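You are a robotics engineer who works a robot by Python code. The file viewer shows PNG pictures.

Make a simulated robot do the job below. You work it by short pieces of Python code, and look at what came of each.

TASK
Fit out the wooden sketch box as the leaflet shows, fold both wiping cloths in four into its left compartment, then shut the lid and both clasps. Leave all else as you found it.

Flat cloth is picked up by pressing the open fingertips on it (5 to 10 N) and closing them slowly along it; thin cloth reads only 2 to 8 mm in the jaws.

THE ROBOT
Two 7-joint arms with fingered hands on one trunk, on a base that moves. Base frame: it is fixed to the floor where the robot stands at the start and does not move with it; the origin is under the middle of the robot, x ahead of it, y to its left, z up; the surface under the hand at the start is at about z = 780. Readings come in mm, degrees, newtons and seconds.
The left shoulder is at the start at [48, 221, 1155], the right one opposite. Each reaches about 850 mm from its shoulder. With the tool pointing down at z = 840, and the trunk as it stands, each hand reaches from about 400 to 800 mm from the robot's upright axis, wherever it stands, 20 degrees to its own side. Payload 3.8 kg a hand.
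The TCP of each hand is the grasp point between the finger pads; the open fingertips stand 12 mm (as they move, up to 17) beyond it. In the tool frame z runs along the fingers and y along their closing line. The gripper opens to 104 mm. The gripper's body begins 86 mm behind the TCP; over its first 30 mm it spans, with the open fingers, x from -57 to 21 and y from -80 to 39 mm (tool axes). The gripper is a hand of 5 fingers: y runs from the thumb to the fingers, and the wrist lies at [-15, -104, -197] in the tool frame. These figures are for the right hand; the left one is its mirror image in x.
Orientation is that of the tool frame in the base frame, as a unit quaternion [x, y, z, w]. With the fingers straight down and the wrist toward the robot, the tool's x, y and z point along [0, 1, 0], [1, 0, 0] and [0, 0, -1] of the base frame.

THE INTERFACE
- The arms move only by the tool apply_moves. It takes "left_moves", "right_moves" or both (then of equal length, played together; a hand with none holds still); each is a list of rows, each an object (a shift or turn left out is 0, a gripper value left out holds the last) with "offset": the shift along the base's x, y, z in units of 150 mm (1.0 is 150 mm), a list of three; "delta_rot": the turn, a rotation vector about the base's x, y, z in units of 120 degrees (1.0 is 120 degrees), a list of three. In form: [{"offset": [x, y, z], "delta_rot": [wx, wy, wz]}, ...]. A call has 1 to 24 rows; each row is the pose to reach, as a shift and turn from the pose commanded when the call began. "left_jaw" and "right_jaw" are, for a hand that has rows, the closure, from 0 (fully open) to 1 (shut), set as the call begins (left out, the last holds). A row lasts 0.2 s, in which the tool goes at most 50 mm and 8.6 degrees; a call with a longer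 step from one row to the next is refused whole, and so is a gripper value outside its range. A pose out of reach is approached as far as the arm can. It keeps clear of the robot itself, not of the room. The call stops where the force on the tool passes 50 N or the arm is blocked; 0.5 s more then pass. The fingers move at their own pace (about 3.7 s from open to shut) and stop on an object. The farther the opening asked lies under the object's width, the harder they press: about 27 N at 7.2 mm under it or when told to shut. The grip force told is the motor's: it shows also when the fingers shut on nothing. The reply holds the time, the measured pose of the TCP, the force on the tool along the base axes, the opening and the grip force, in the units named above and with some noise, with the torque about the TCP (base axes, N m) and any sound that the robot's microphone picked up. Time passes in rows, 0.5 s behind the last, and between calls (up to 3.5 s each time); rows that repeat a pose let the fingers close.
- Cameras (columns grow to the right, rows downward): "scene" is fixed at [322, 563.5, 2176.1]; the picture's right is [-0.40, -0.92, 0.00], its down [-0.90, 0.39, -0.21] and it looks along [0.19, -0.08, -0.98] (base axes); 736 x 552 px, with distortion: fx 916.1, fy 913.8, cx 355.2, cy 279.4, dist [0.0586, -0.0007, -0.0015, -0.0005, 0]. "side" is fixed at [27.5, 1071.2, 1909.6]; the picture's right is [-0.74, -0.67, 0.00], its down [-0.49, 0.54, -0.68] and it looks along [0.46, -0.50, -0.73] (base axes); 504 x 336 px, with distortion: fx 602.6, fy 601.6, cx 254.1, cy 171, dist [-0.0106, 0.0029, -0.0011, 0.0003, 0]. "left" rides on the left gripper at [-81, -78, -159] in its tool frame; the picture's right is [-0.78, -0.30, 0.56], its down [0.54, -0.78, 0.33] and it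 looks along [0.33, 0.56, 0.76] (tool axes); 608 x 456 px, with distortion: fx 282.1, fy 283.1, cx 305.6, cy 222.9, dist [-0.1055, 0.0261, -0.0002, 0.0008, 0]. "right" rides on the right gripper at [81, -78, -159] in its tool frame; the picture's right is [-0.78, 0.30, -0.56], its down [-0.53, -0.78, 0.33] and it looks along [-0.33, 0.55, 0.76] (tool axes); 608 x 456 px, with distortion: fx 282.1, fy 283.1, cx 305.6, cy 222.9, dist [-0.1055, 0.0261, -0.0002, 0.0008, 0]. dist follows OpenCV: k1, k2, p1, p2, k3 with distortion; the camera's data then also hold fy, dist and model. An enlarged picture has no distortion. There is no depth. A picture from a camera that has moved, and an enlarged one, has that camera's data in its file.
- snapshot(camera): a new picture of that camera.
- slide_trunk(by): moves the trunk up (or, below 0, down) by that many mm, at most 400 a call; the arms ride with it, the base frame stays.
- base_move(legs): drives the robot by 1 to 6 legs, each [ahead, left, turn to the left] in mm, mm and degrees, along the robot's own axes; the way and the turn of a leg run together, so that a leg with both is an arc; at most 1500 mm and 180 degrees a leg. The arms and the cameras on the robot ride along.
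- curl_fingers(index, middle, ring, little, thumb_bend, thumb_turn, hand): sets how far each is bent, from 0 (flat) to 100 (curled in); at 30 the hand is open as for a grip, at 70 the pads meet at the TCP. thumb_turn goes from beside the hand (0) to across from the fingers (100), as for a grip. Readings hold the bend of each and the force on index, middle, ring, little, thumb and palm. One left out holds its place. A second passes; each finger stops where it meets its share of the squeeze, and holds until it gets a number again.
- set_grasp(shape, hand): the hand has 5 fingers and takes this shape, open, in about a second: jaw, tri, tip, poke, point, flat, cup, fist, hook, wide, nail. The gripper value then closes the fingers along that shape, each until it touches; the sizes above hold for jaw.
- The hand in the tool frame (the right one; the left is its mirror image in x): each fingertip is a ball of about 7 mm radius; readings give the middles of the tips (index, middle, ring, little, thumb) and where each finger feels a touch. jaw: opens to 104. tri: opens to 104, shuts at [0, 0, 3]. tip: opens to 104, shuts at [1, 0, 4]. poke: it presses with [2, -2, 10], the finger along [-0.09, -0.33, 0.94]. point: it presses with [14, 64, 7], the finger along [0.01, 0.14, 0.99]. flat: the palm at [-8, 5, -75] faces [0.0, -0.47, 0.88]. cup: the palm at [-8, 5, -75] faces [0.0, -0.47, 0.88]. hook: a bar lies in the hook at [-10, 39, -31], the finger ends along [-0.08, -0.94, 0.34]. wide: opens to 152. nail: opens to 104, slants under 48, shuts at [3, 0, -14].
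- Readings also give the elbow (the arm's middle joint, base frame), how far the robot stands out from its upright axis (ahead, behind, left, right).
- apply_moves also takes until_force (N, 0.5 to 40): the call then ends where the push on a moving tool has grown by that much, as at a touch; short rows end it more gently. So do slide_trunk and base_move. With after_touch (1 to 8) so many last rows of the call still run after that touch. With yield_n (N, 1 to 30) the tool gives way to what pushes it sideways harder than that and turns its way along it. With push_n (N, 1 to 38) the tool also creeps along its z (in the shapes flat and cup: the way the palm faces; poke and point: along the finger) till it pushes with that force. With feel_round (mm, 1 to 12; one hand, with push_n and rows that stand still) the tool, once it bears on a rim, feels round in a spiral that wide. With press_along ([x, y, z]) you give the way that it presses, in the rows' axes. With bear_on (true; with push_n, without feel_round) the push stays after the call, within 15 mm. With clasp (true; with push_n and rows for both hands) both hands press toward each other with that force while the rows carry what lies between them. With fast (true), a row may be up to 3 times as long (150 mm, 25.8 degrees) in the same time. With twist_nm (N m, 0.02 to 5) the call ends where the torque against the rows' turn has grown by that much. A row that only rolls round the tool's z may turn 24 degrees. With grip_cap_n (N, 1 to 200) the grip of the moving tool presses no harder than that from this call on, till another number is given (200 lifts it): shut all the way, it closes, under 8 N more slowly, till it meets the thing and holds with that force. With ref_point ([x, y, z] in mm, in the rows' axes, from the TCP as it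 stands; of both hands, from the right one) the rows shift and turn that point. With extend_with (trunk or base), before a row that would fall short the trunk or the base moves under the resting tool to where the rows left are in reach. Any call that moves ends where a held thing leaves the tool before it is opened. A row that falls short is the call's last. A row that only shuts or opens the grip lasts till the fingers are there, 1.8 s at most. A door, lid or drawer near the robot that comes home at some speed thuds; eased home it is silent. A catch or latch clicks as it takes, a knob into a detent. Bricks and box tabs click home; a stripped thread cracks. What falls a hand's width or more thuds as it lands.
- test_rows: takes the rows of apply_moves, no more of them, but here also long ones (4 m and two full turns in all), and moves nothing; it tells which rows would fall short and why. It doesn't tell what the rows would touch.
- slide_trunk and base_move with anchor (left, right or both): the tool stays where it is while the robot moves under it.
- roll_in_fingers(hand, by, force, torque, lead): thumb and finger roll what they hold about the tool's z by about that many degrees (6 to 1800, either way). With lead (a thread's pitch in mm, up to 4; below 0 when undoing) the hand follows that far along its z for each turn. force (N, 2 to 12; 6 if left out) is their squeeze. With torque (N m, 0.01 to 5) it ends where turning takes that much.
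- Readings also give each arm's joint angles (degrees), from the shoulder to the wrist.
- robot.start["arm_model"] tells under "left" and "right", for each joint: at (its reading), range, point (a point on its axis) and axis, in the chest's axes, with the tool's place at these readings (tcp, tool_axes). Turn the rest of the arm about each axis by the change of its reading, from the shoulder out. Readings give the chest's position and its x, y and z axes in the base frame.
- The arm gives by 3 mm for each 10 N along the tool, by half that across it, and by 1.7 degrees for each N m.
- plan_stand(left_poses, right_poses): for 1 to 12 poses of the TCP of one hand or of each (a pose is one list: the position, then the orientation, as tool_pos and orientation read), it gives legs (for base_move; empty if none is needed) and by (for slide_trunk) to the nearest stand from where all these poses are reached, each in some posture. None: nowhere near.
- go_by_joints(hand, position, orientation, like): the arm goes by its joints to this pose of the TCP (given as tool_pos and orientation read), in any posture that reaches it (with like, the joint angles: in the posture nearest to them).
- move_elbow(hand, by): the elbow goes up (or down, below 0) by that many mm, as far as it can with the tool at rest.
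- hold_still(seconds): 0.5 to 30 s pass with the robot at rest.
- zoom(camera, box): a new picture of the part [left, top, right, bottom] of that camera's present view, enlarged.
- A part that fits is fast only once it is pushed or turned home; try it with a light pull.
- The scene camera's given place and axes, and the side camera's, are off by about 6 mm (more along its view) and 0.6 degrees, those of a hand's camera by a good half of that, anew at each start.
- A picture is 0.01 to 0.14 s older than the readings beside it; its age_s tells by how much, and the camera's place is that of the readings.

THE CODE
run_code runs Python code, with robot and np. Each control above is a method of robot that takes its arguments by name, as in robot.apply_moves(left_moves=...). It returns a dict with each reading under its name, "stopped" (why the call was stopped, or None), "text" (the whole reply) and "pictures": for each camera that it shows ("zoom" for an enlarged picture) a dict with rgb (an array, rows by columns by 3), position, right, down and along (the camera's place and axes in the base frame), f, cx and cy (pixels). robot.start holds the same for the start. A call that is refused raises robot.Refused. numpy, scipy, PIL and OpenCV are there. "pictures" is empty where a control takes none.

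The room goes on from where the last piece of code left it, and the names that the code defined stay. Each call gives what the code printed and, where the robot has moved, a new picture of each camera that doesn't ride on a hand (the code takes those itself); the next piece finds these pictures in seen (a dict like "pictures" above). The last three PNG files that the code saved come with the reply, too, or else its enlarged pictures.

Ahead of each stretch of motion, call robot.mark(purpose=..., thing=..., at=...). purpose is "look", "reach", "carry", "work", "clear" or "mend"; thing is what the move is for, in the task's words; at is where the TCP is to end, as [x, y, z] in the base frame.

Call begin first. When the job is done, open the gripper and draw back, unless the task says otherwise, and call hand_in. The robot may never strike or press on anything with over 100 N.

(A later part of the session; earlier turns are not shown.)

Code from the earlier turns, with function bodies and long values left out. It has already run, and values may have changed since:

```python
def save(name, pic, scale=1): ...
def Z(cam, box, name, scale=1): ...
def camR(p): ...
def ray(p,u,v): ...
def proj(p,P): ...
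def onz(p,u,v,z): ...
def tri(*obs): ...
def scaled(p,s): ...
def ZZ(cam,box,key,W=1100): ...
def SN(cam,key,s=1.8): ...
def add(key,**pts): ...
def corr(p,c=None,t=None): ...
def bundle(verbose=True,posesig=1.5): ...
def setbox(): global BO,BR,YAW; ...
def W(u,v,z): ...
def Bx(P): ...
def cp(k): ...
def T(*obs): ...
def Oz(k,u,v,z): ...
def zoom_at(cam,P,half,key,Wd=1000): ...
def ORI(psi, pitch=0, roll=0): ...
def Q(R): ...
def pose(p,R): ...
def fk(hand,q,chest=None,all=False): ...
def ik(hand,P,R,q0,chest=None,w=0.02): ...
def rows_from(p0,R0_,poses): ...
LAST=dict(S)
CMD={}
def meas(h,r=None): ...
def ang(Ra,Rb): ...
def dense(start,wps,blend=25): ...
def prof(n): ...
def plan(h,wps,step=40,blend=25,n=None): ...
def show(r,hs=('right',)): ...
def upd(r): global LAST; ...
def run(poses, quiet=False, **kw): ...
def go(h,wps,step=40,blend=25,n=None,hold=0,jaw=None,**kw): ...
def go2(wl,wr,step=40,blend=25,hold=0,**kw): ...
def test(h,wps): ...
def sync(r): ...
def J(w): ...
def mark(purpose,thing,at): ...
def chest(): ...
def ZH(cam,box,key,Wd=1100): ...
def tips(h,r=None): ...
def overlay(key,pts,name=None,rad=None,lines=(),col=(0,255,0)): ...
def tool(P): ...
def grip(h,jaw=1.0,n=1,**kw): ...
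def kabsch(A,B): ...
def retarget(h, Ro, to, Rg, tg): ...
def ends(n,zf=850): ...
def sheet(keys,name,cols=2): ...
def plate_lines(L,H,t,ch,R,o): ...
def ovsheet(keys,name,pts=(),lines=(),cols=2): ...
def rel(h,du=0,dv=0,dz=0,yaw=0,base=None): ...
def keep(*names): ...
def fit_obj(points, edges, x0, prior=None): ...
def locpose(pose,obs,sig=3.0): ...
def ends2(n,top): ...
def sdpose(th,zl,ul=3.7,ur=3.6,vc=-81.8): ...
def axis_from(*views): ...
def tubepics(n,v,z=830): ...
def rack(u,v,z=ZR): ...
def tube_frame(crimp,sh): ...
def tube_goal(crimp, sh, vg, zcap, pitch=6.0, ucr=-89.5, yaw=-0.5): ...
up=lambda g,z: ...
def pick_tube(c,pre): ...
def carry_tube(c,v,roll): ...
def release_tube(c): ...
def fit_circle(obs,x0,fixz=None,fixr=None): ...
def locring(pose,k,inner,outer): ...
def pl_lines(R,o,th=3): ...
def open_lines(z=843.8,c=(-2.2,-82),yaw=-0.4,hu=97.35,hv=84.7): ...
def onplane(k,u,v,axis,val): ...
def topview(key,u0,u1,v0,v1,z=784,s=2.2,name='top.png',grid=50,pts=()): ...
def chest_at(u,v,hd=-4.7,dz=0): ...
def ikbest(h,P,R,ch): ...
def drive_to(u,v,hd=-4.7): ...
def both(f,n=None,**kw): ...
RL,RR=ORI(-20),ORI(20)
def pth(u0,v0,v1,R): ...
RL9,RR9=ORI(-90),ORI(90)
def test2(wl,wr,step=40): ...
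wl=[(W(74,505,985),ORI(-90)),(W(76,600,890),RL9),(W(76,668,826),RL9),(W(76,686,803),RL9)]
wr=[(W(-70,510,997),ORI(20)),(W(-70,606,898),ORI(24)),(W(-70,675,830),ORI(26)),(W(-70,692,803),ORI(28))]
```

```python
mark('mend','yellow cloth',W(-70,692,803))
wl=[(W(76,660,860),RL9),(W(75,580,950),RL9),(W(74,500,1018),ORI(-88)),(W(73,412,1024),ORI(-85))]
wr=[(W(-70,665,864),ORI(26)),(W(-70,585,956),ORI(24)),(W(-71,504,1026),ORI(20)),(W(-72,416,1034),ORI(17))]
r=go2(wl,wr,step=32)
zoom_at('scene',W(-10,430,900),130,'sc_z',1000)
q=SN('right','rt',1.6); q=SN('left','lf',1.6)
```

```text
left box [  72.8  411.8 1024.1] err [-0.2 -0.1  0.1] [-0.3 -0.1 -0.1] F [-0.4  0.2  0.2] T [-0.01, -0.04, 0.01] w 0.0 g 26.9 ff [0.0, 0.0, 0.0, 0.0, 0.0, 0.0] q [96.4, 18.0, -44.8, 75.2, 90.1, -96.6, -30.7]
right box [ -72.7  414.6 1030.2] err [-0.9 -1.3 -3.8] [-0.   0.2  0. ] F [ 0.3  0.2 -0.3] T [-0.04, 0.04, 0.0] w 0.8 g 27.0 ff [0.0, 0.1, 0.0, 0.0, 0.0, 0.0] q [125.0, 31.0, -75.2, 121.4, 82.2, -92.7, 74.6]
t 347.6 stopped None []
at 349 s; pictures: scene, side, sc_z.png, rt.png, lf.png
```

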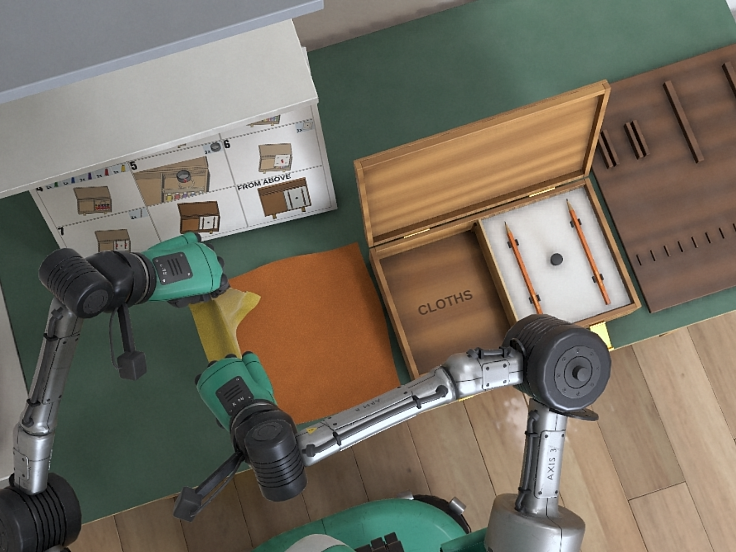

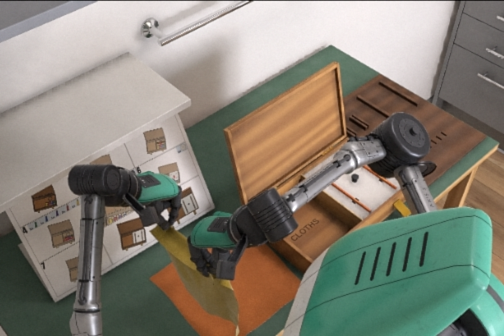

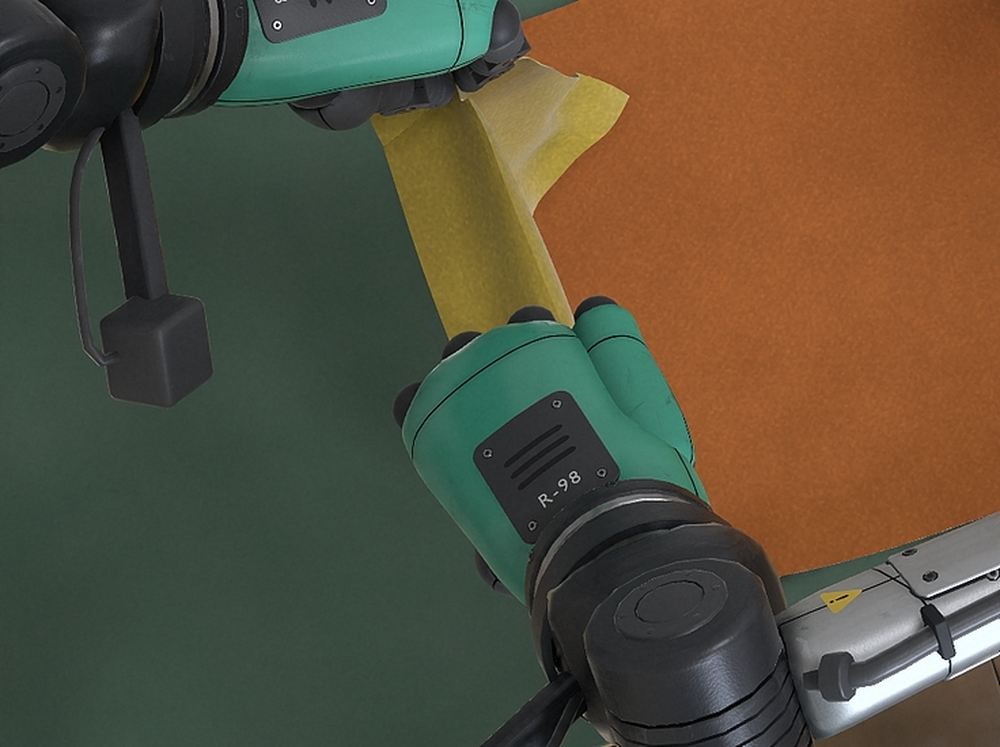

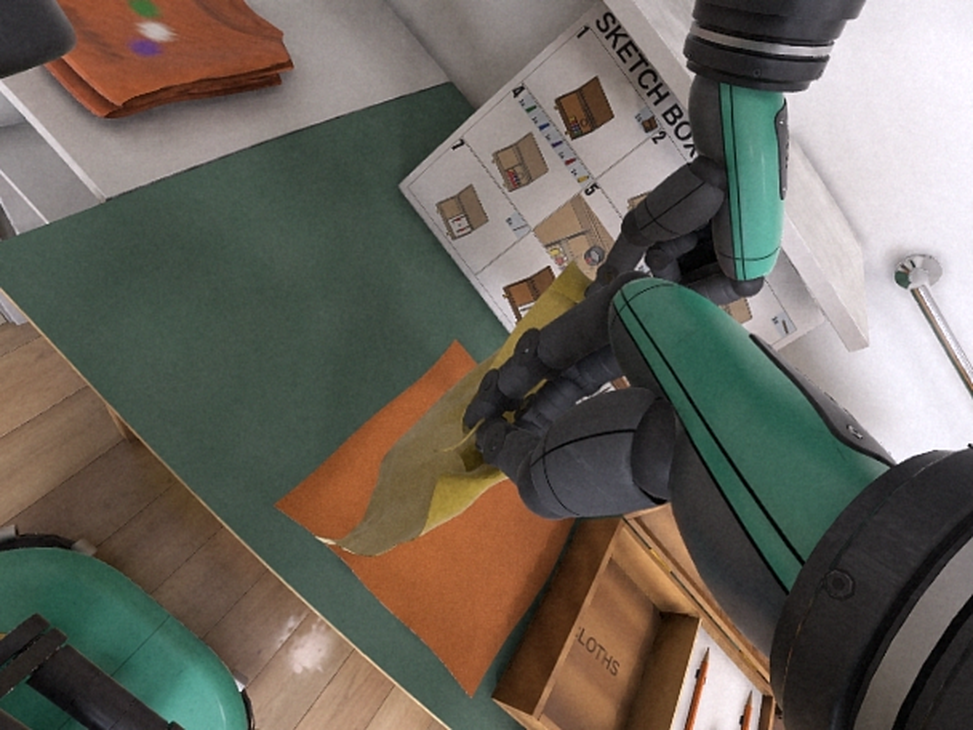

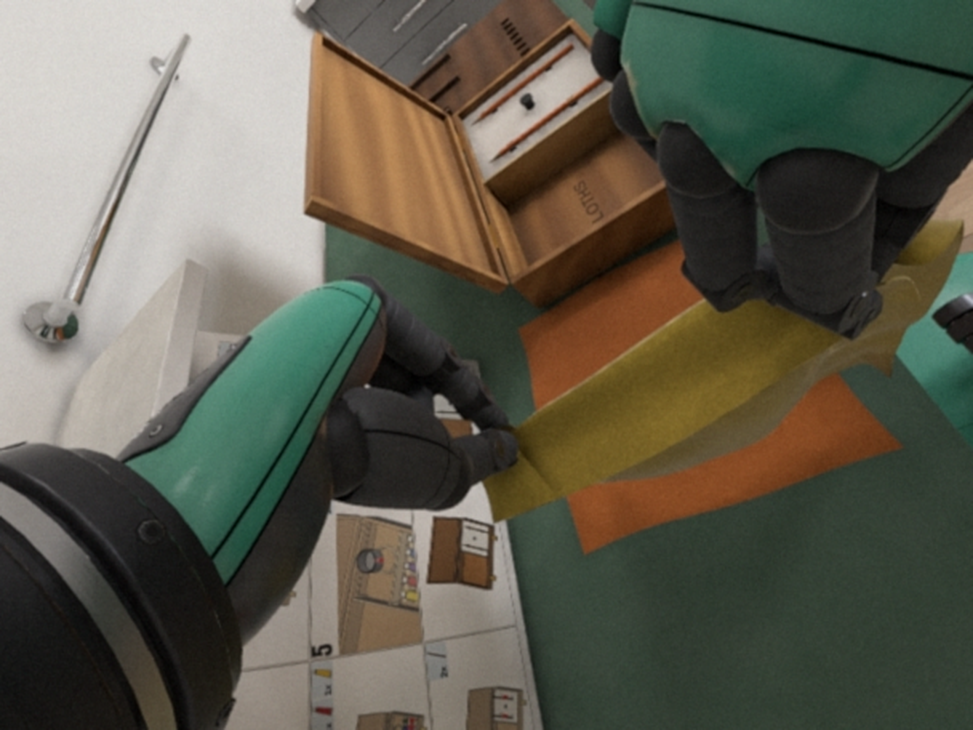

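```python
wl=[(W(74,450,985),ORI(-88)),(W(76,580,880),RL9),(W(76,660,822),RL9),(W(76,686,803),RL9)]
wr=[(W(-71,455,994),ORI(19)),(W(-70,586,887),ORI(24)),(W(-70,667,826),ORI(26)),(W(-70,692,803),ORI(28))]
r=go2(wl,wr,step=22)
zoom_at('scene',W(0,590,790),140,'sc_z',1100)
q=SN('right','rt',1.6); q=SN('left','lf',1.6)
a=topview('sc_z',-160,180,420,750,z=781,s=2.8,name='t1.png',grid=50)
keep('t1.png','rt.png','lf.png')
```

```text
left box [ 76. 686. 803.] err [0. 0. 0.] [0.  0.1 0.2] F [-0.5  0.2  0.4] T [-0.02, -0.04, 0.01] w 0.0 g 26.8 ff [0.0, 0.1, 0.1, 0.0, 0.0, 0.0] q [67.9, 47.5, -37.6, 72.8, 95.9, -94.5, -74.3]
right box [-71.  690.8 799.1] err [-1.1 -1.1 -3.9] [ 0.2  0.4 -0.5] F [0.3 0.2 0.4] T [-0.01, 0.01, -0.01] w 0.8 g 26.5 ff [0.0, 0.0, 0.0, 0.0, 0.1, 0.0] q [97.3, -19.1, -93.0, 76.8, 48.1, -75.8, 74.6]
t 353.2 stopped None []
at 353 s; pictures: scene, side, rt.png, lf.png, t1.png
```

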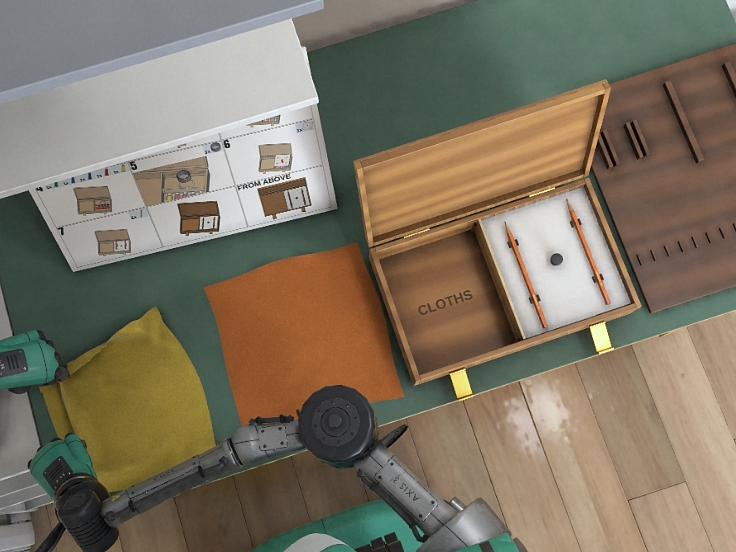

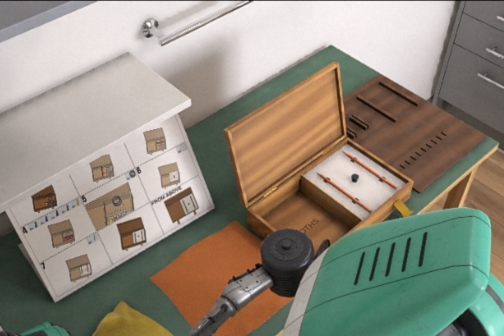

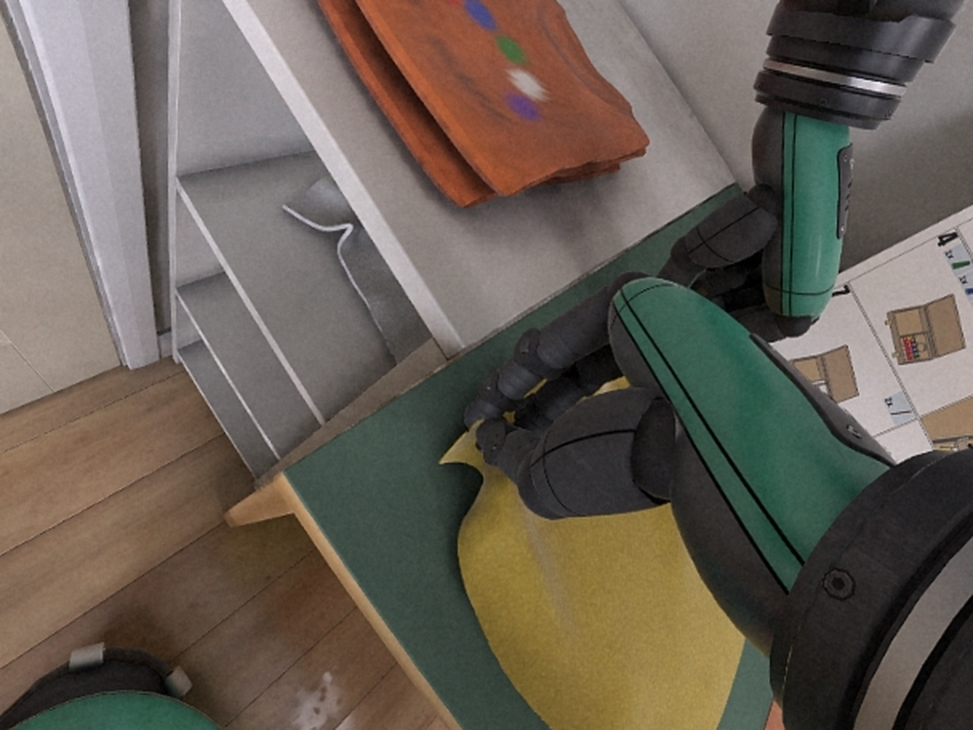

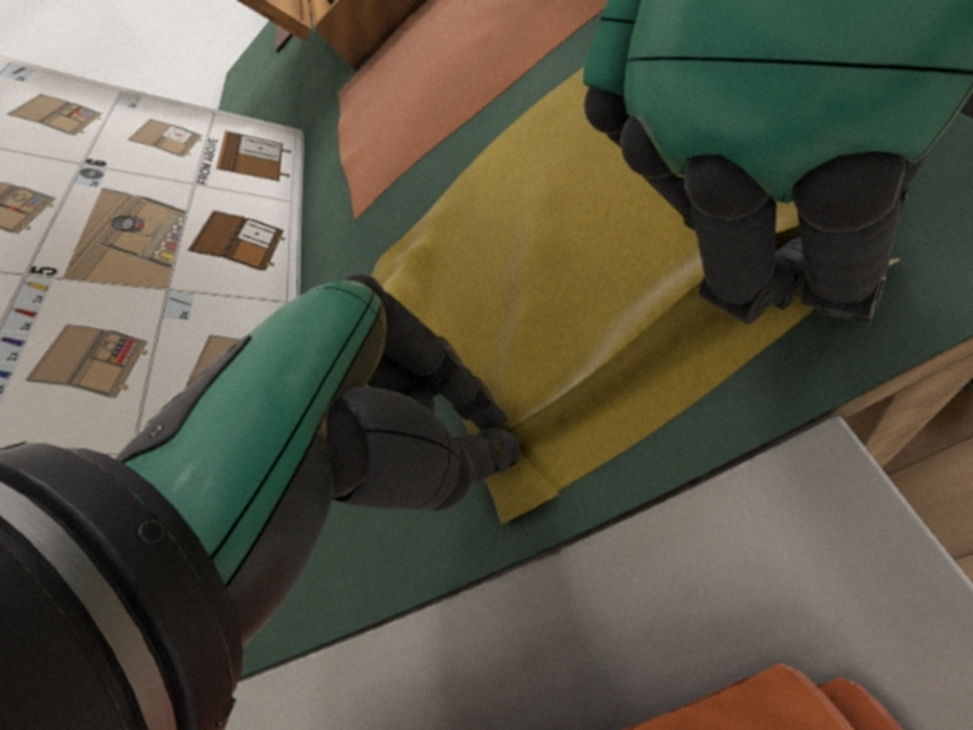

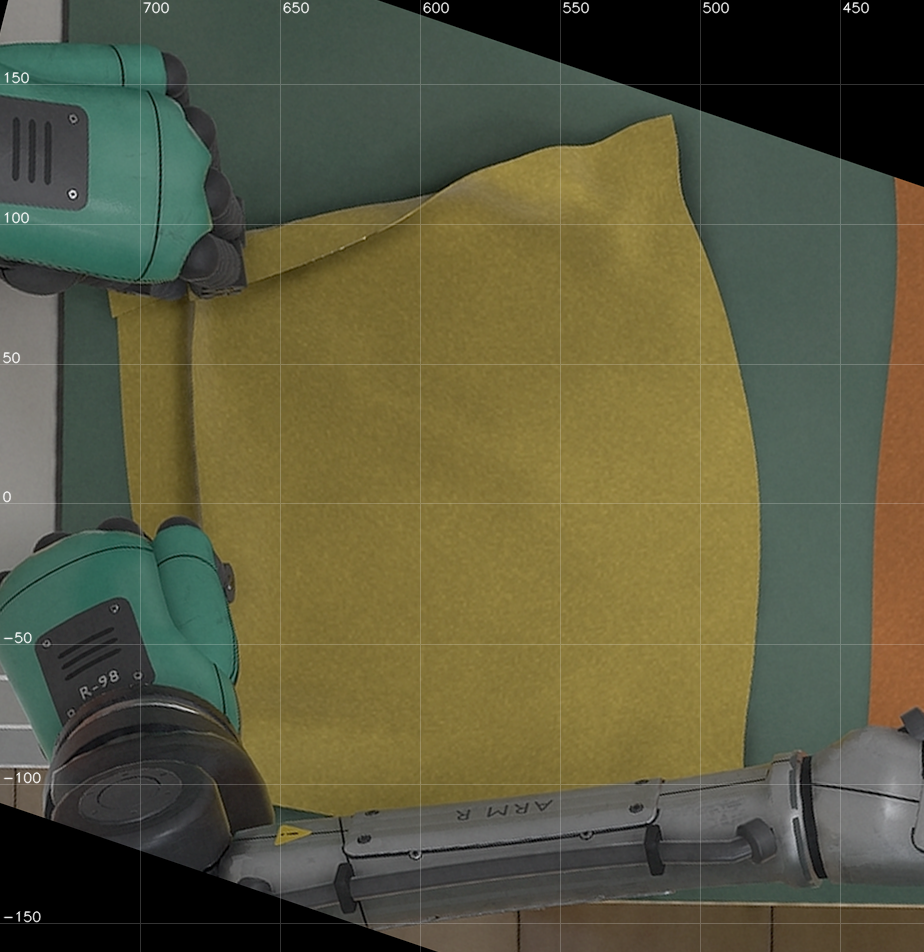

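```python
mark('clear','yellow cloth',W(-70,692,850))
r=go2([(W(77,692,799.5),RL9)],[(W(-71,697,802),ORI(28))],step=6)
r=both(lambda h:[CMD[h]]*5,left_jaw=J(30),right_jaw=J(34))
mark('reach','yellow cloth',W(-10,505,830))
r=go2([(W(77,692,835),RL9),(W(62,692,865),ORI(-75))],[(W(-71,695,838),ORI(28)),(W(-55,610,868),ORI(25))],step=25)
r=robot.set_grasp(shape='tri',hand='left'); upd(r)
r=go2([(W(-8,682,835),RL)],[(W(-8,502,838),RR)],step=30,left_jaw=J(36),right_jaw=J(36))
zoom_at('scene',W(0,590,790),140,'sc_z',1100)
q=SN('right','rt',1.6); q=SN('left','lf',1.6)
a=topview('sc_z',-160,180,420,750,z=781,s=2.8,name='t1.png',grid=50)
b=topview('lf',-160,180,420,750,z=781,s=2.8,name='t2.png',grid=50)
c=topview('rt',-160,180,420,750,z=781,s=2.8,name='t3.png',grid=50)
```

```text
left box [ 77.3 691.2 801.7] err [ 0.2 -0.9  2.2] [-0.1  0.   0.2] F [-0.2 -0.1  4.3] T [-0.01, -0.03, 0.01] w 0.0 g 27.0 ff [0.0, 0.0, 0.0, 0.1, 0.0, 0.0] q [68.0, 47.4, -37.5, 71.7, 95.9, -94.7, -75.3]
right box [-72.1 695.7 798.3] err [-1.2 -1.2 -3.7] [ 0.2  0.4 -0.5] F [ 0.7 -0.3 -0.1] T [-0.01, 0.0, -0.01] w 0.8 g 27.0 ff [0.0, 0.0, 0.1, 0.1, 0.0, 0.1] q [97.2, -20.2, -93.1, 75.4, 48.0, -75.7, 74.4]
t 354.0 stopped None []
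left box [ 77.7 691.4 801.6] err [ 0.6 -0.7  2.1] [0.  0.1 0.2] F [-0.3  0.   0.5] T [0.04, -0.05, 0.01] w 26.9 g 0.0 ff [0.0, 0.1, 0.0, 0.1, 0.1, 0.0] q [68.2, 47.4, -37.6, 71.6, 95.8, -94.8, -75.3]
right box [-72.1 696.  798.2] err [-1.2 -0.9 -3.8] [ 0.2  0.5 -0.5] F [ 0.1  0.1 -0.5] T [0.0, 0.0, 0.0] w 35.5 g 0.1 ff [0.0, 0.0, 0.1, 0.1, 0.0, 0.1] q [97.2, -20.2, -93.0, 75.5, 48.0, -75.6, 74.4]
t 356.9 stopped None []
left box [ 62.  692.3 865.4] err [0.1 0.3 0.4] [ 0.1 -0.2 -0.2] F [ 0.   0.1 -0.1] T [-0.02, 0.01, -0.02] w 26.9 g 0.1 ff [0.0, 0.0, 0.1, 0.0, 0.1, 0.1] q [66.1, 55.1, -32.0, 85.7, 97.0, -90.7, -54.7]
right box [-55.7 608.5 864.2] err [-0.8 -1.5 -3.8] [ 0.2  0.3 -0.1] F [ 0.2  0.2 -0.5] T [-0.02, 0.01, -0.02] w 35.5 g 0.0 ff [0.1, 0.1, 0.0, 0.1, 0.1, 0.0] q [102.0, -3.3, -85.9, 95.8, 52.1, -84.4, 75.2]
t 358.7 stopped None []
left box [ -7.7 681.7 835.1] err [ 0.3 -0.4  0.1] [ 0.  -0.3 -0. ] F [-0.2  0.2  0.4] T [-0.01, 0.0, -0.02] w 35.9 g 0.1 ff [0.0, 0.0, 0.0, 0.0, 0.0, 0.1] q [39.7, 87.5, -27.4, 126.8, 73.8, -54.0, 21.4]
right box [ -9. 501. 834.] err [-1.1 -0.9 -4. ] [ 0.3  0.4 -0. ] F [ 0.2  0.3 -0.4] T [-0.04, 0.02, -0.01] w 37.1 g 0.0 ff [0.1, 0.0, 0.0, 0.1, 0.1, 0.0] q [98.8, 16.5, -87.6, 108.0, 49.6, -80.9, 74.1]
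t 362.4 stopped None []
at 362 s; pictures: scene, side, t1.png, t2.png, t3.png
```

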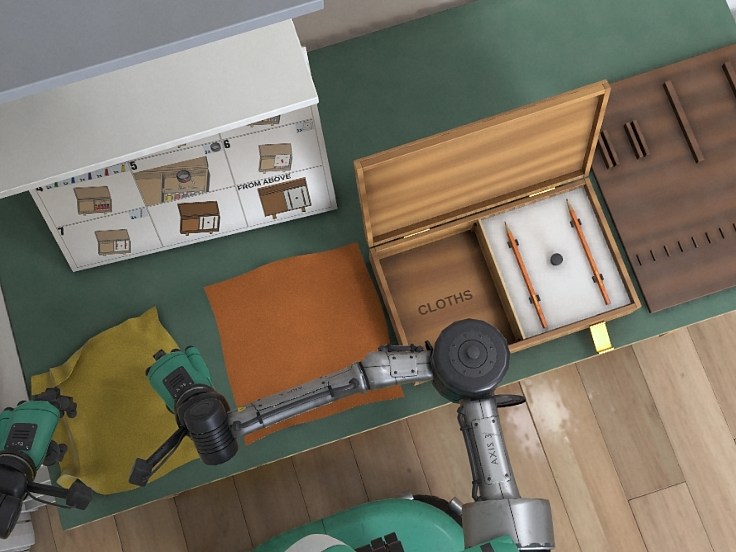

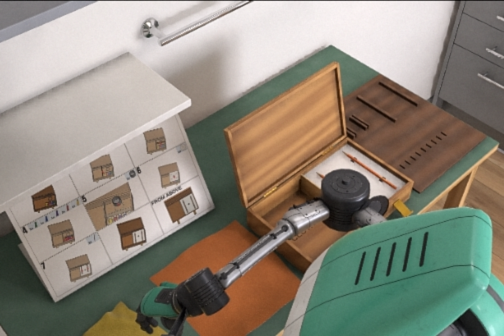

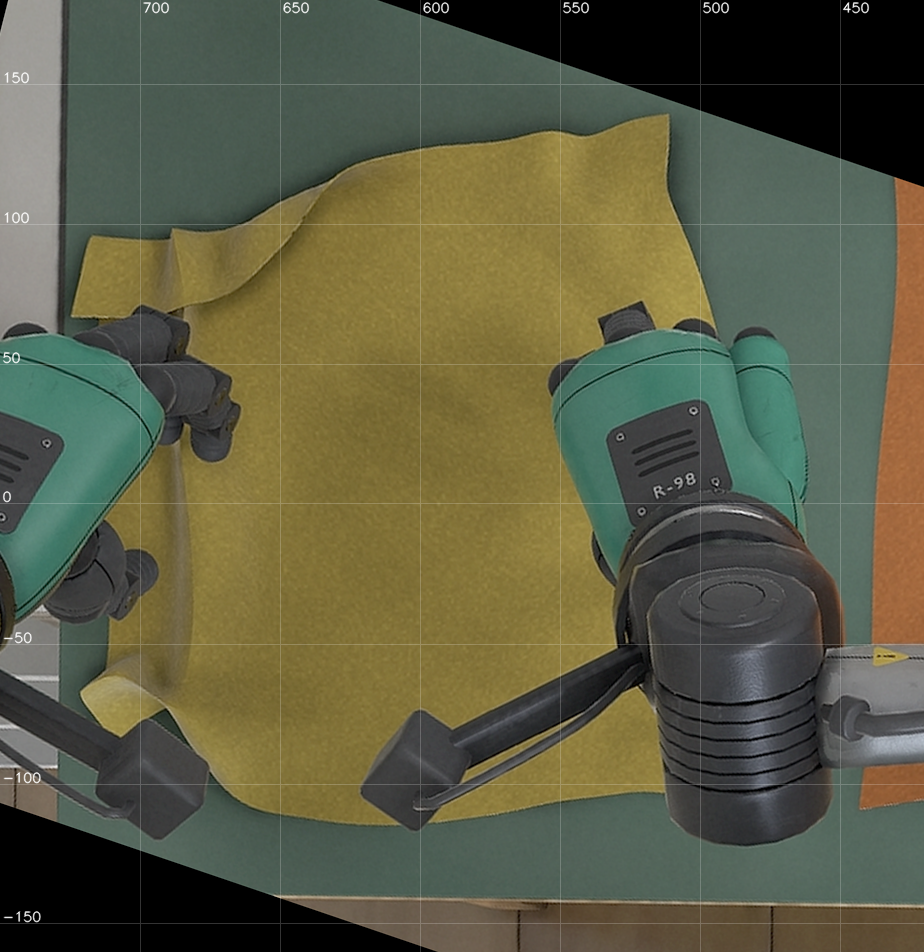

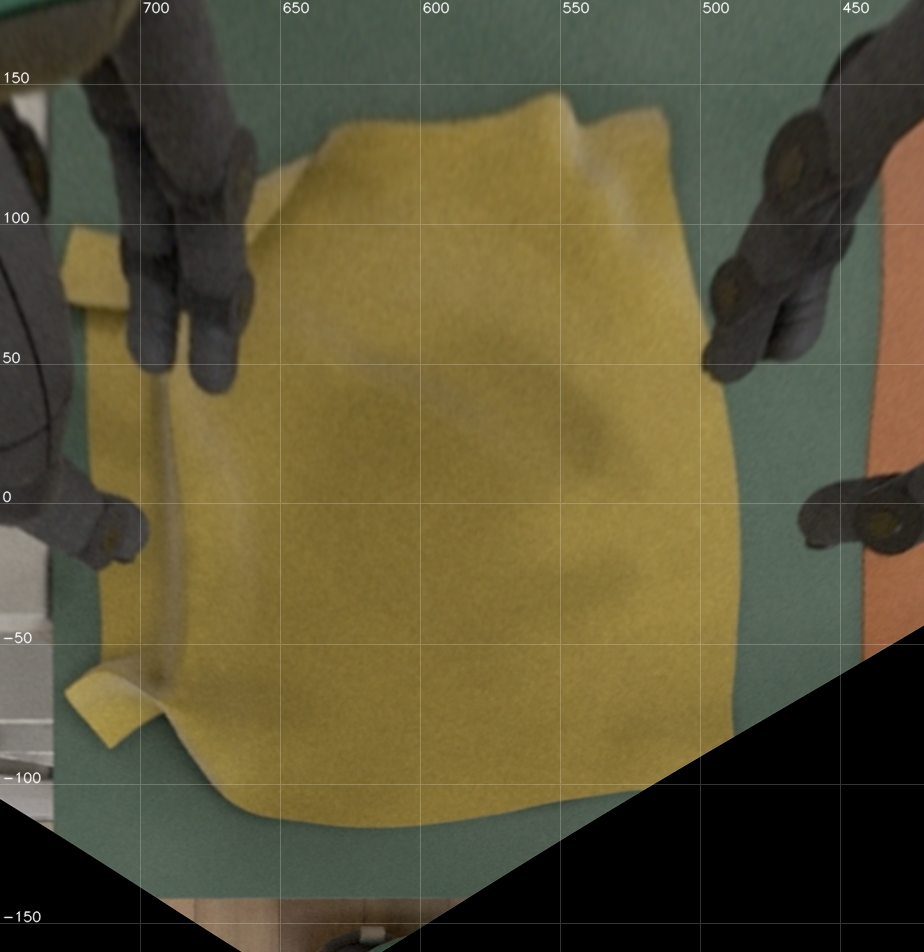

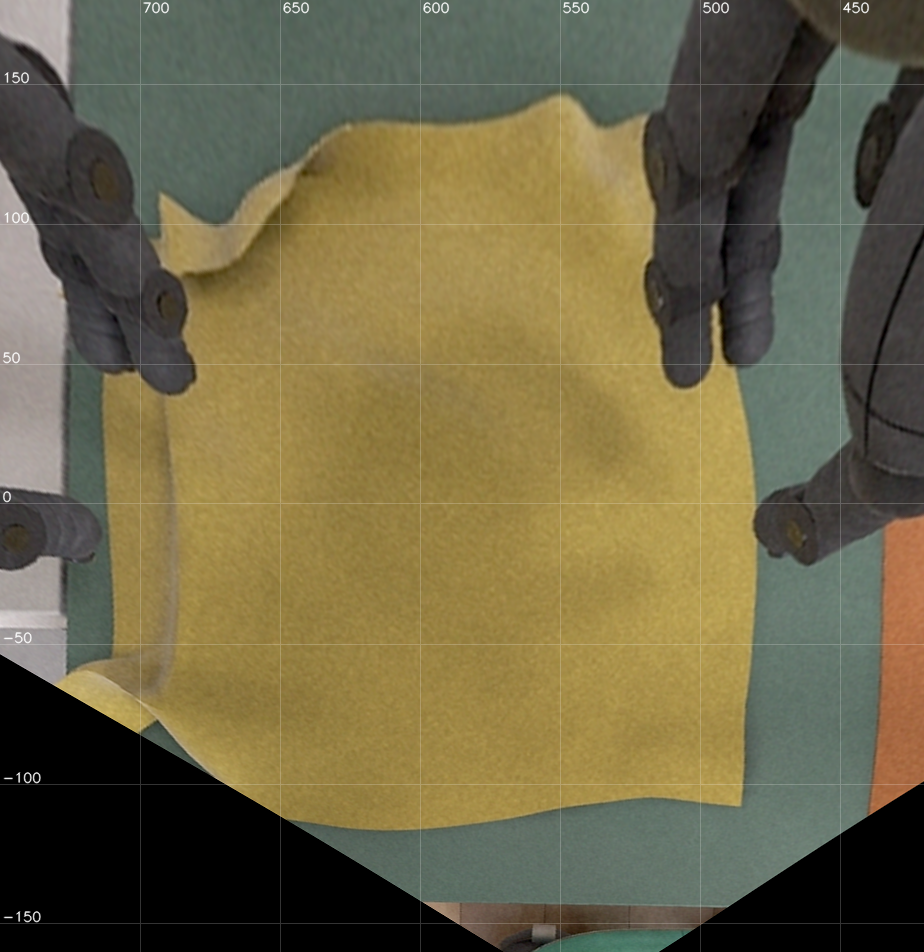

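```python
RL15,RR15=ORI(-15),ORI(15)
mark('reach','yellow cloth',W(2,499,794))
r=go2([(W(-13,695,812),RL15),(W(-14,696,800),RL15)],[(W(2,500,814),RR15),(W(3,500,802),RR15)],step=14)
r=both(lambda h:[CMD[h]]*5,push_n=6)
r=both(lambda h:[CMD[h]]*8,push_n=6,left_jaw=1.0,right_jaw=1.0,grip_cap_n=7.5); print(r['left_fingertips'],r['right_fingertips'])
q=SN('right','rt',1.6); q=SN('left','lf',1.6)
```

```text
left box [-14.1 695.6 800.1] err [-0.1 -0.4  0.1] [-0.1 -0.3 -0.1] F [-0.2 -0.1  0.4] T [0.02, 0.0, 0.0] w 35.9 g 0.0 ff [0.0, 0.0, 0.0, 0.0, 0.0, 0.0] q [35.6, 91.6, -30.8, 127.8, 66.9, -47.2, 30.1]
right box [  2.6 498.2 798.2] err [-0.6 -1.8 -3.8] [ 0.4  0.4 -0.3] F [ 0.2  0.2 -0.2] T [-0.04, 0.02, 0.0] w 37.1 g 0.2 ff [0.0, 0.1, 0.1, 0.0, 0.0, 0.1] q [96.7, 15.3, -91.1, 105.0, 45.6, -80.4, 79.4]
t 363.7 stopped None []
left box [-14.3 695.5 794.9] err [0. 0. 0.] [0. 0. 0.] F [0.7 1.  6.7] T [-0.02, 0.09, -0.04] w 36.3 g 0.0 ff [0.0, 0.0, 0.0, 0.0, 0.1, 0.0] q [35.0, 91.0, -31.2, 127.5, 65.7, -46.8, 30.2]
right box [  2.2 498.8 792.8] err [0. 0. 0.] [0. 0. 0.] F [ 1.1 -0.8  7.2] T [-0.06, 0.02, -0.03] w 35.1 g 0.0 ff [0.0, 0.1, 0.0, 0.0, 0.0, 0.0] q [96.0, 15.1, -91.5, 104.8, 44.4, -80.0, 79.8]
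t 365.2 stopped None []
left box [-15.5 695.3 794.8] err [0. 0. 0.] [0. 0. 0.] F [-1.7  0.   5.8] T [-0.02, 0.08, -0.01] w 0.0 g 7.9 ff [0.0, 0.0, 0.0, 0.0, 0.1, 0.0] q [35.0, 91.2, -31.3, 127.6, 65.9, -46.6, 30.3]
right box [  0.4 499.4 792.5] err [0. 0. 0.] [0. 0. 0.] F [-1.9  0.1  7.1] T [-0.03, 0.11, -0.01] w 0.0 g 7.7 ff [0.0, 0.0, 0.0, 0.1, 0.0, 0.1] q [95.9, 15.1, -91.4, 104.7, 44.7, -80.0, 79.6]
t 368.8 stopped None []
[[-8.3, -3.8, 1.5], [9.0, -3.3, 3.0], [25.4, -4.6, -65.7], [36.6, -5.1, -71.1], [-0.4, -9.9, 3.7]] [[9.9, 1.3, 4.2], [-9.6, 2.4, 3.6], [-24.9, -5.6, -64.3], [-37.0, -5.9, -71.3], [-0.4, -8.9, 2.9]]
at 369 s; pictures: scene, side, rt.png, lf.png
```

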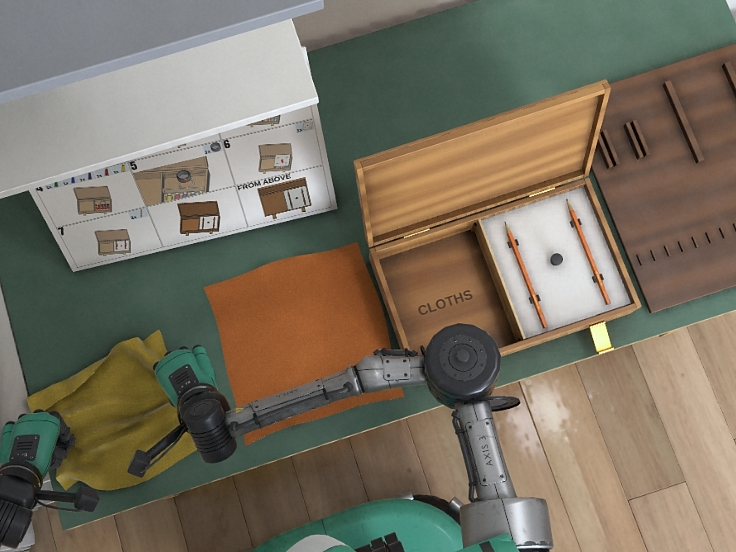

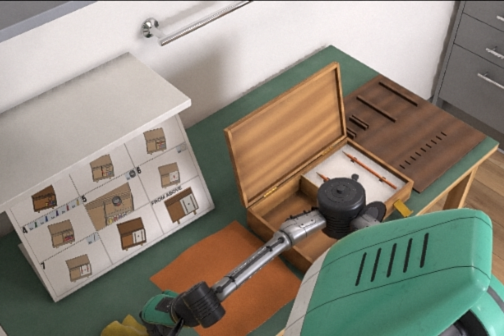

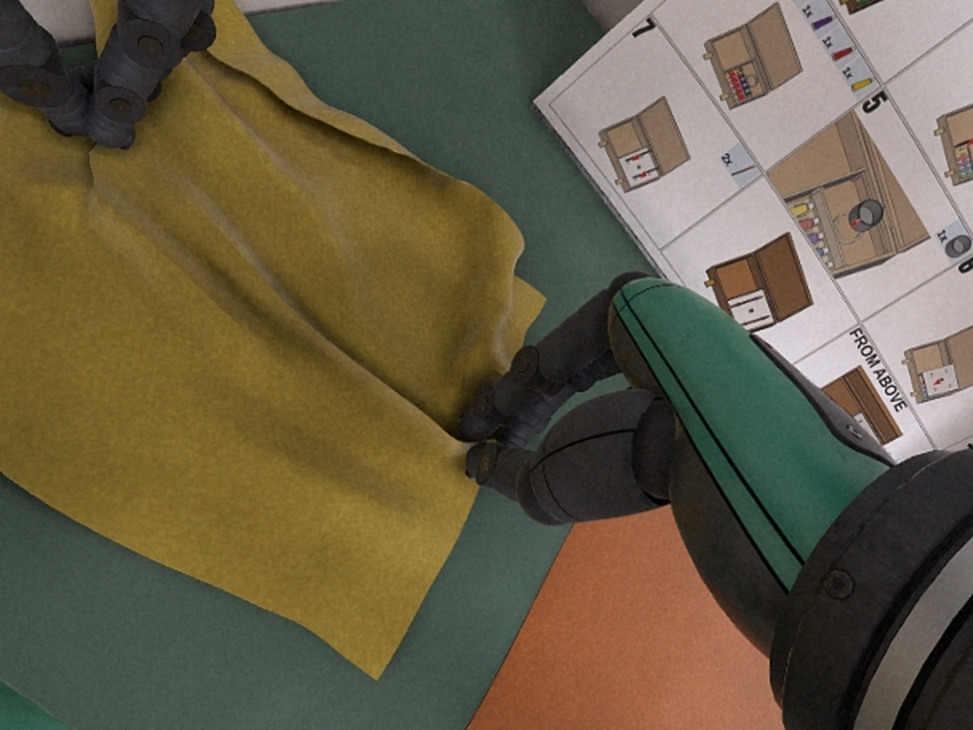

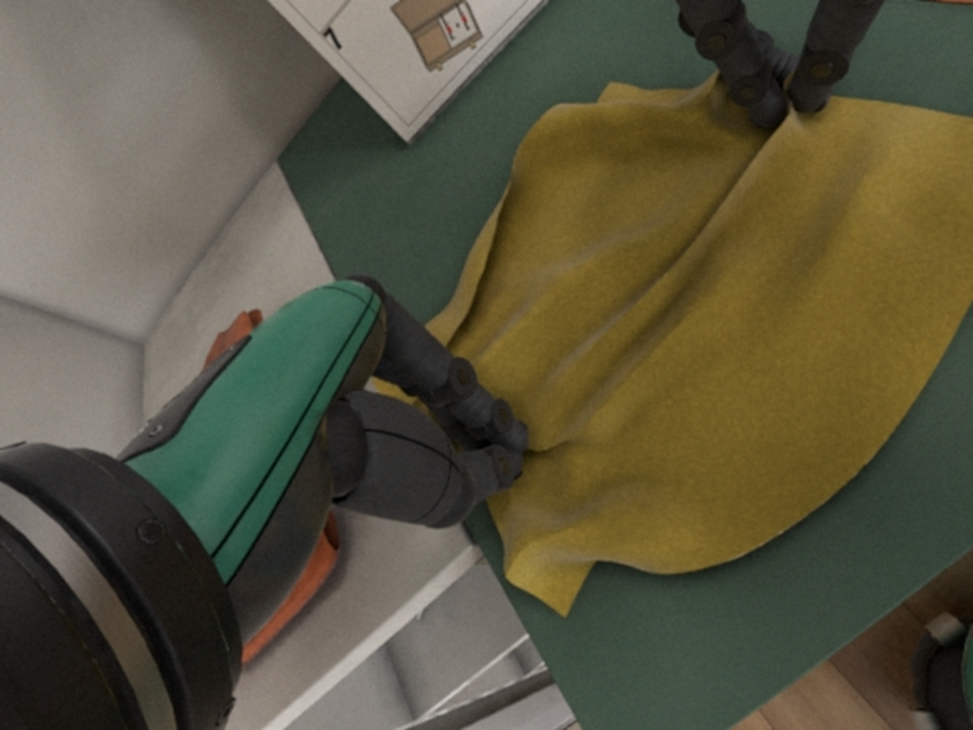

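```python
wl=[(W(-14,698,850),RL15),(W(-35,699,920),RL15),(W(-65,699,950),RL15)]
wr=[(W(-8,498,850),RR15),(W(-35,497,922),RR15),(W(-65,497,953),RR15)]
test2(wl,wr,25)
```

```text
dist [197. 198. 200. 201. 201. 202. 202. 202. 202.]
every row is in reach
left fingertips at the last pose, as now bent (base frame): [[498.0, 956.0, 945.0], [503.0, 972.0, 944.0], [508.0, 987.0, 1013.0], [510.0, 999.0, 1018.0], [494.0, 966.0, 944.0]]
right fingertips at the last pose, as now bent (base frame): [[487.0, 769.0, 946.0], [491.0, 751.0, 946.0], [486.0, 735.0, 1016.0], [487.0, 723.0, 1021.0], [478.0, 758.0, 947.0]]
at 369 s; pictures: scene, side
```

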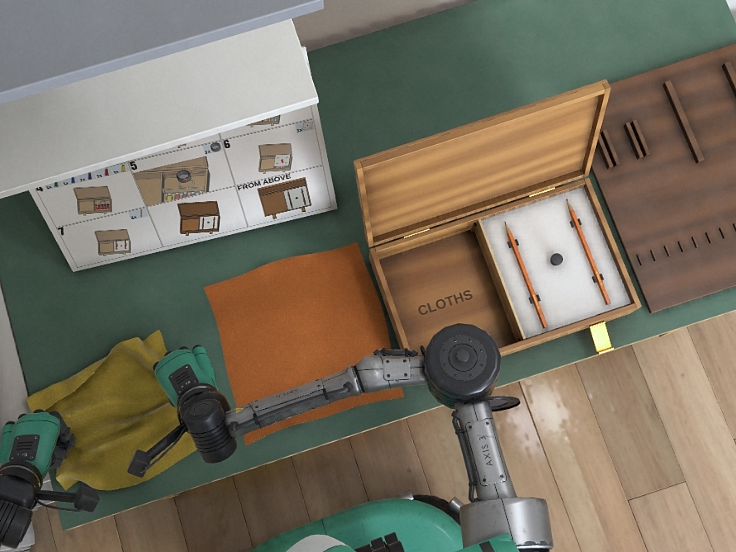

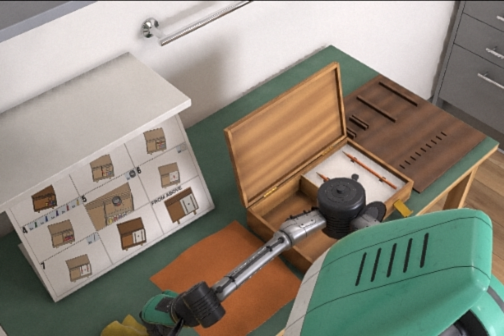

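```python
mark('work','yellow cloth',W(-65,497,953))
r=go2(wl,wr,step=25,grip_cap_n=200)
zoom_at('scene',W(-50,590,880),140,'sc_z',1100)
q=SN('right','rt',1.6); q=SN('left','lf',1.6)
```

```text
left box [-14.1 697.9 832.2] err [0. 0. 0.] [0. 0. 0.] F [-0.2  0.3  0.2] T [-0.04, -0.01, -0.03] w 0.0 g 15.8 ff [0.0, 0.0, 0.1, 0.0, 0.0, 0.0] q [38.0, 93.7, -27.9, 128.4, 73.2, -50.0, 27.9]
right box [ -4.2 497.9 831.2] err [0. 0. 0.] [0. 0. 0.] F [ 0.3  0.  -0.5] T [0.01, 0.02, 0.0] w 0.0 g 27.0 ff [0.0, 0.0, 0.0, 0.0, 0.0, 0.0] q [98.6, 15.2, -87.6, 107.0, 48.2, -84.7, 78.4]
t 370.2 stopped stopped in row 3 (left hand): the held thing left the tool; the commanded pose is now the measured one []
at 371 s; pictures: scene, side, sc_z.png, rt.png, lf.png
```

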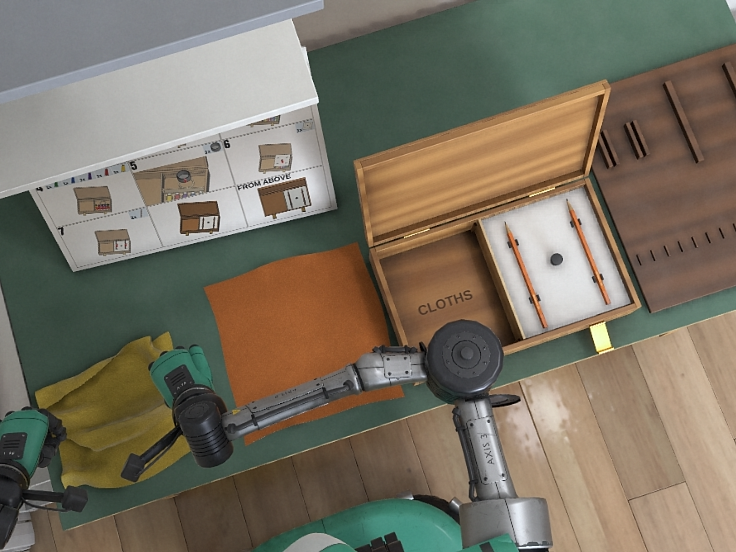

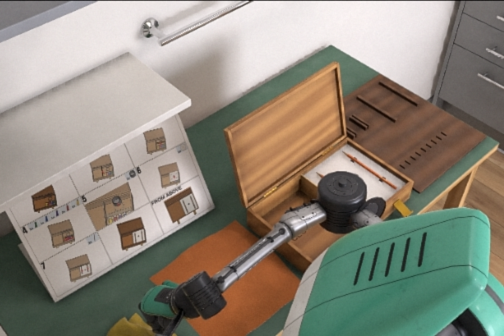

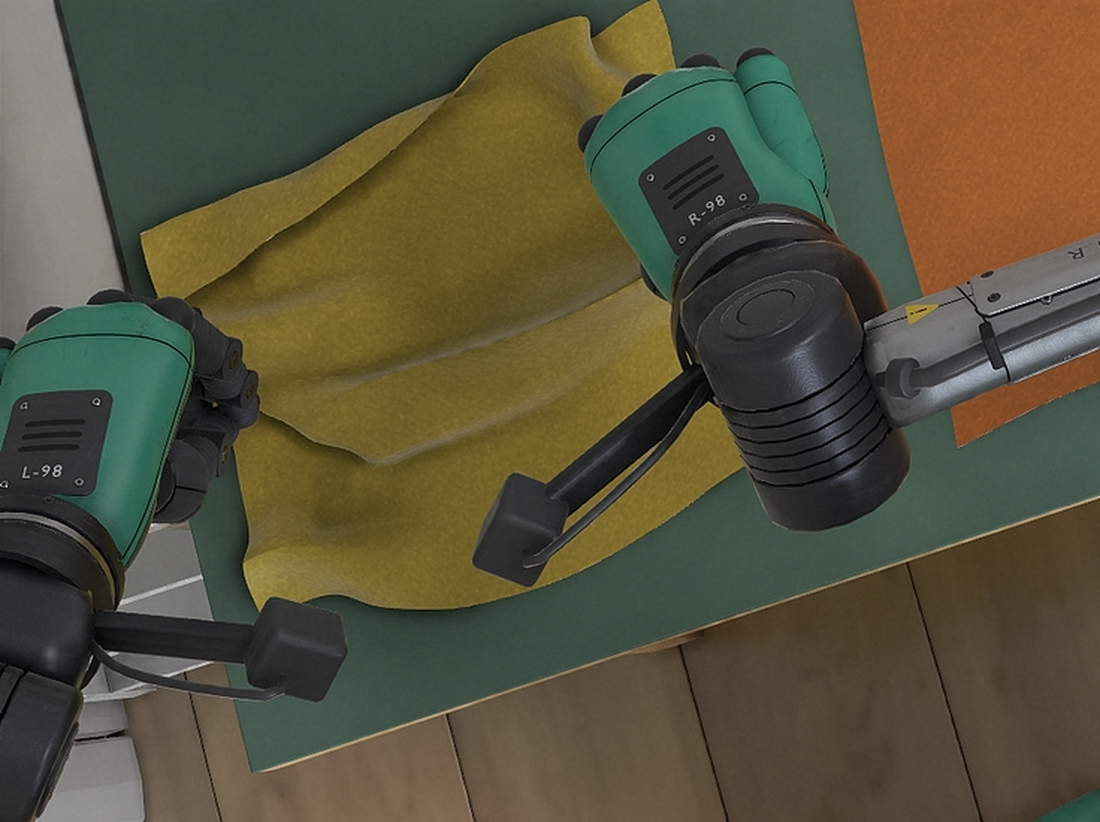

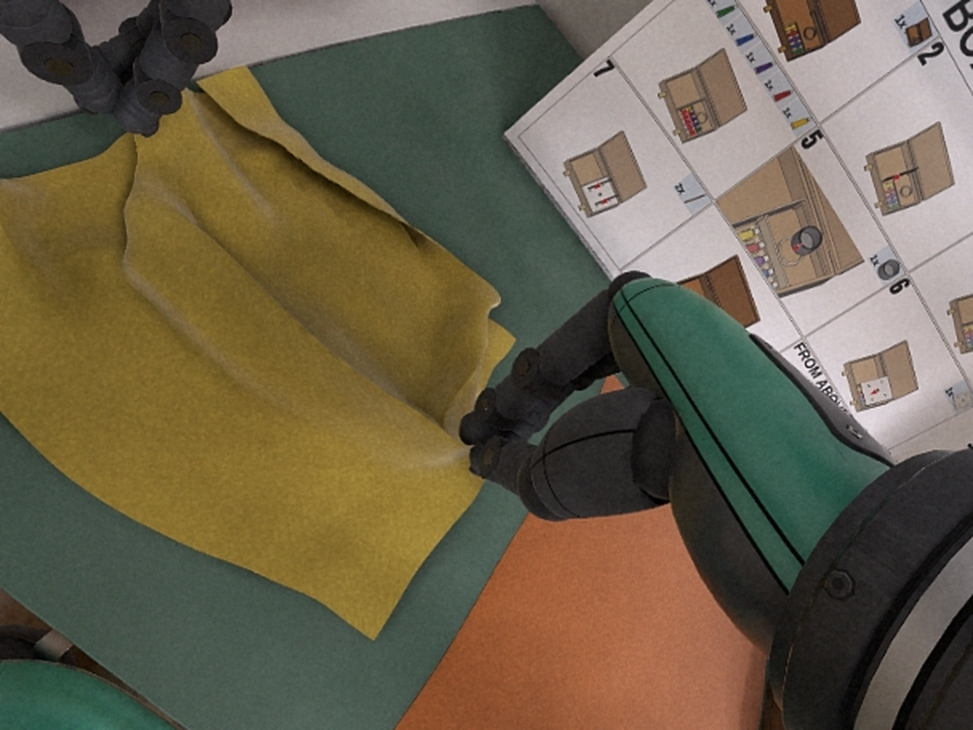

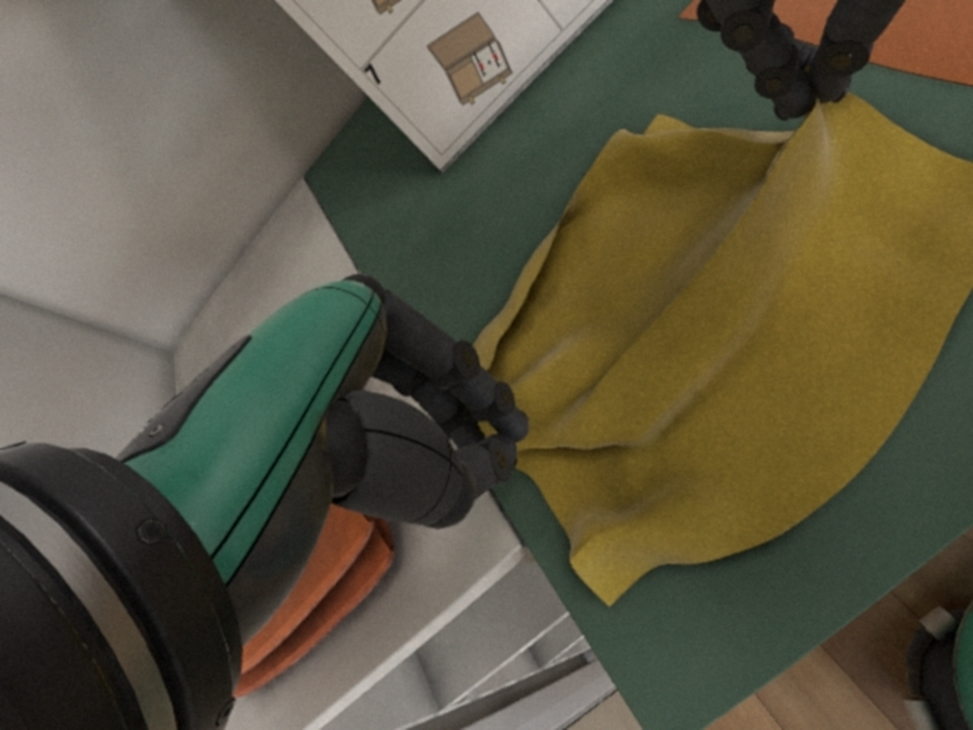

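```python
print(LAST['left_fingertips'],LAST['left_bend'],LAST['left_gripper_force'])
ZH('left',[260,220,400,325],'lf_z',1000)
ZH('right',[20,20,180,140],'rt_z',1000)
ZH('left',[440,10,580,115],'lf_z2',1000)
```

```text
[[-8.8, 0.9, 2.7], [8.5, -1.7, 1.5], [25.4, -4.3, -63.9], [36.3, -5.9, -69.8], [-1.1, -4.1, 0.5]] [71.0, 72.0, 100.0, 100.0, 70.0, 100.0] 15.8
at 371 s; pictures: lf_z.png, rt_z.png, lf_z2.png
```

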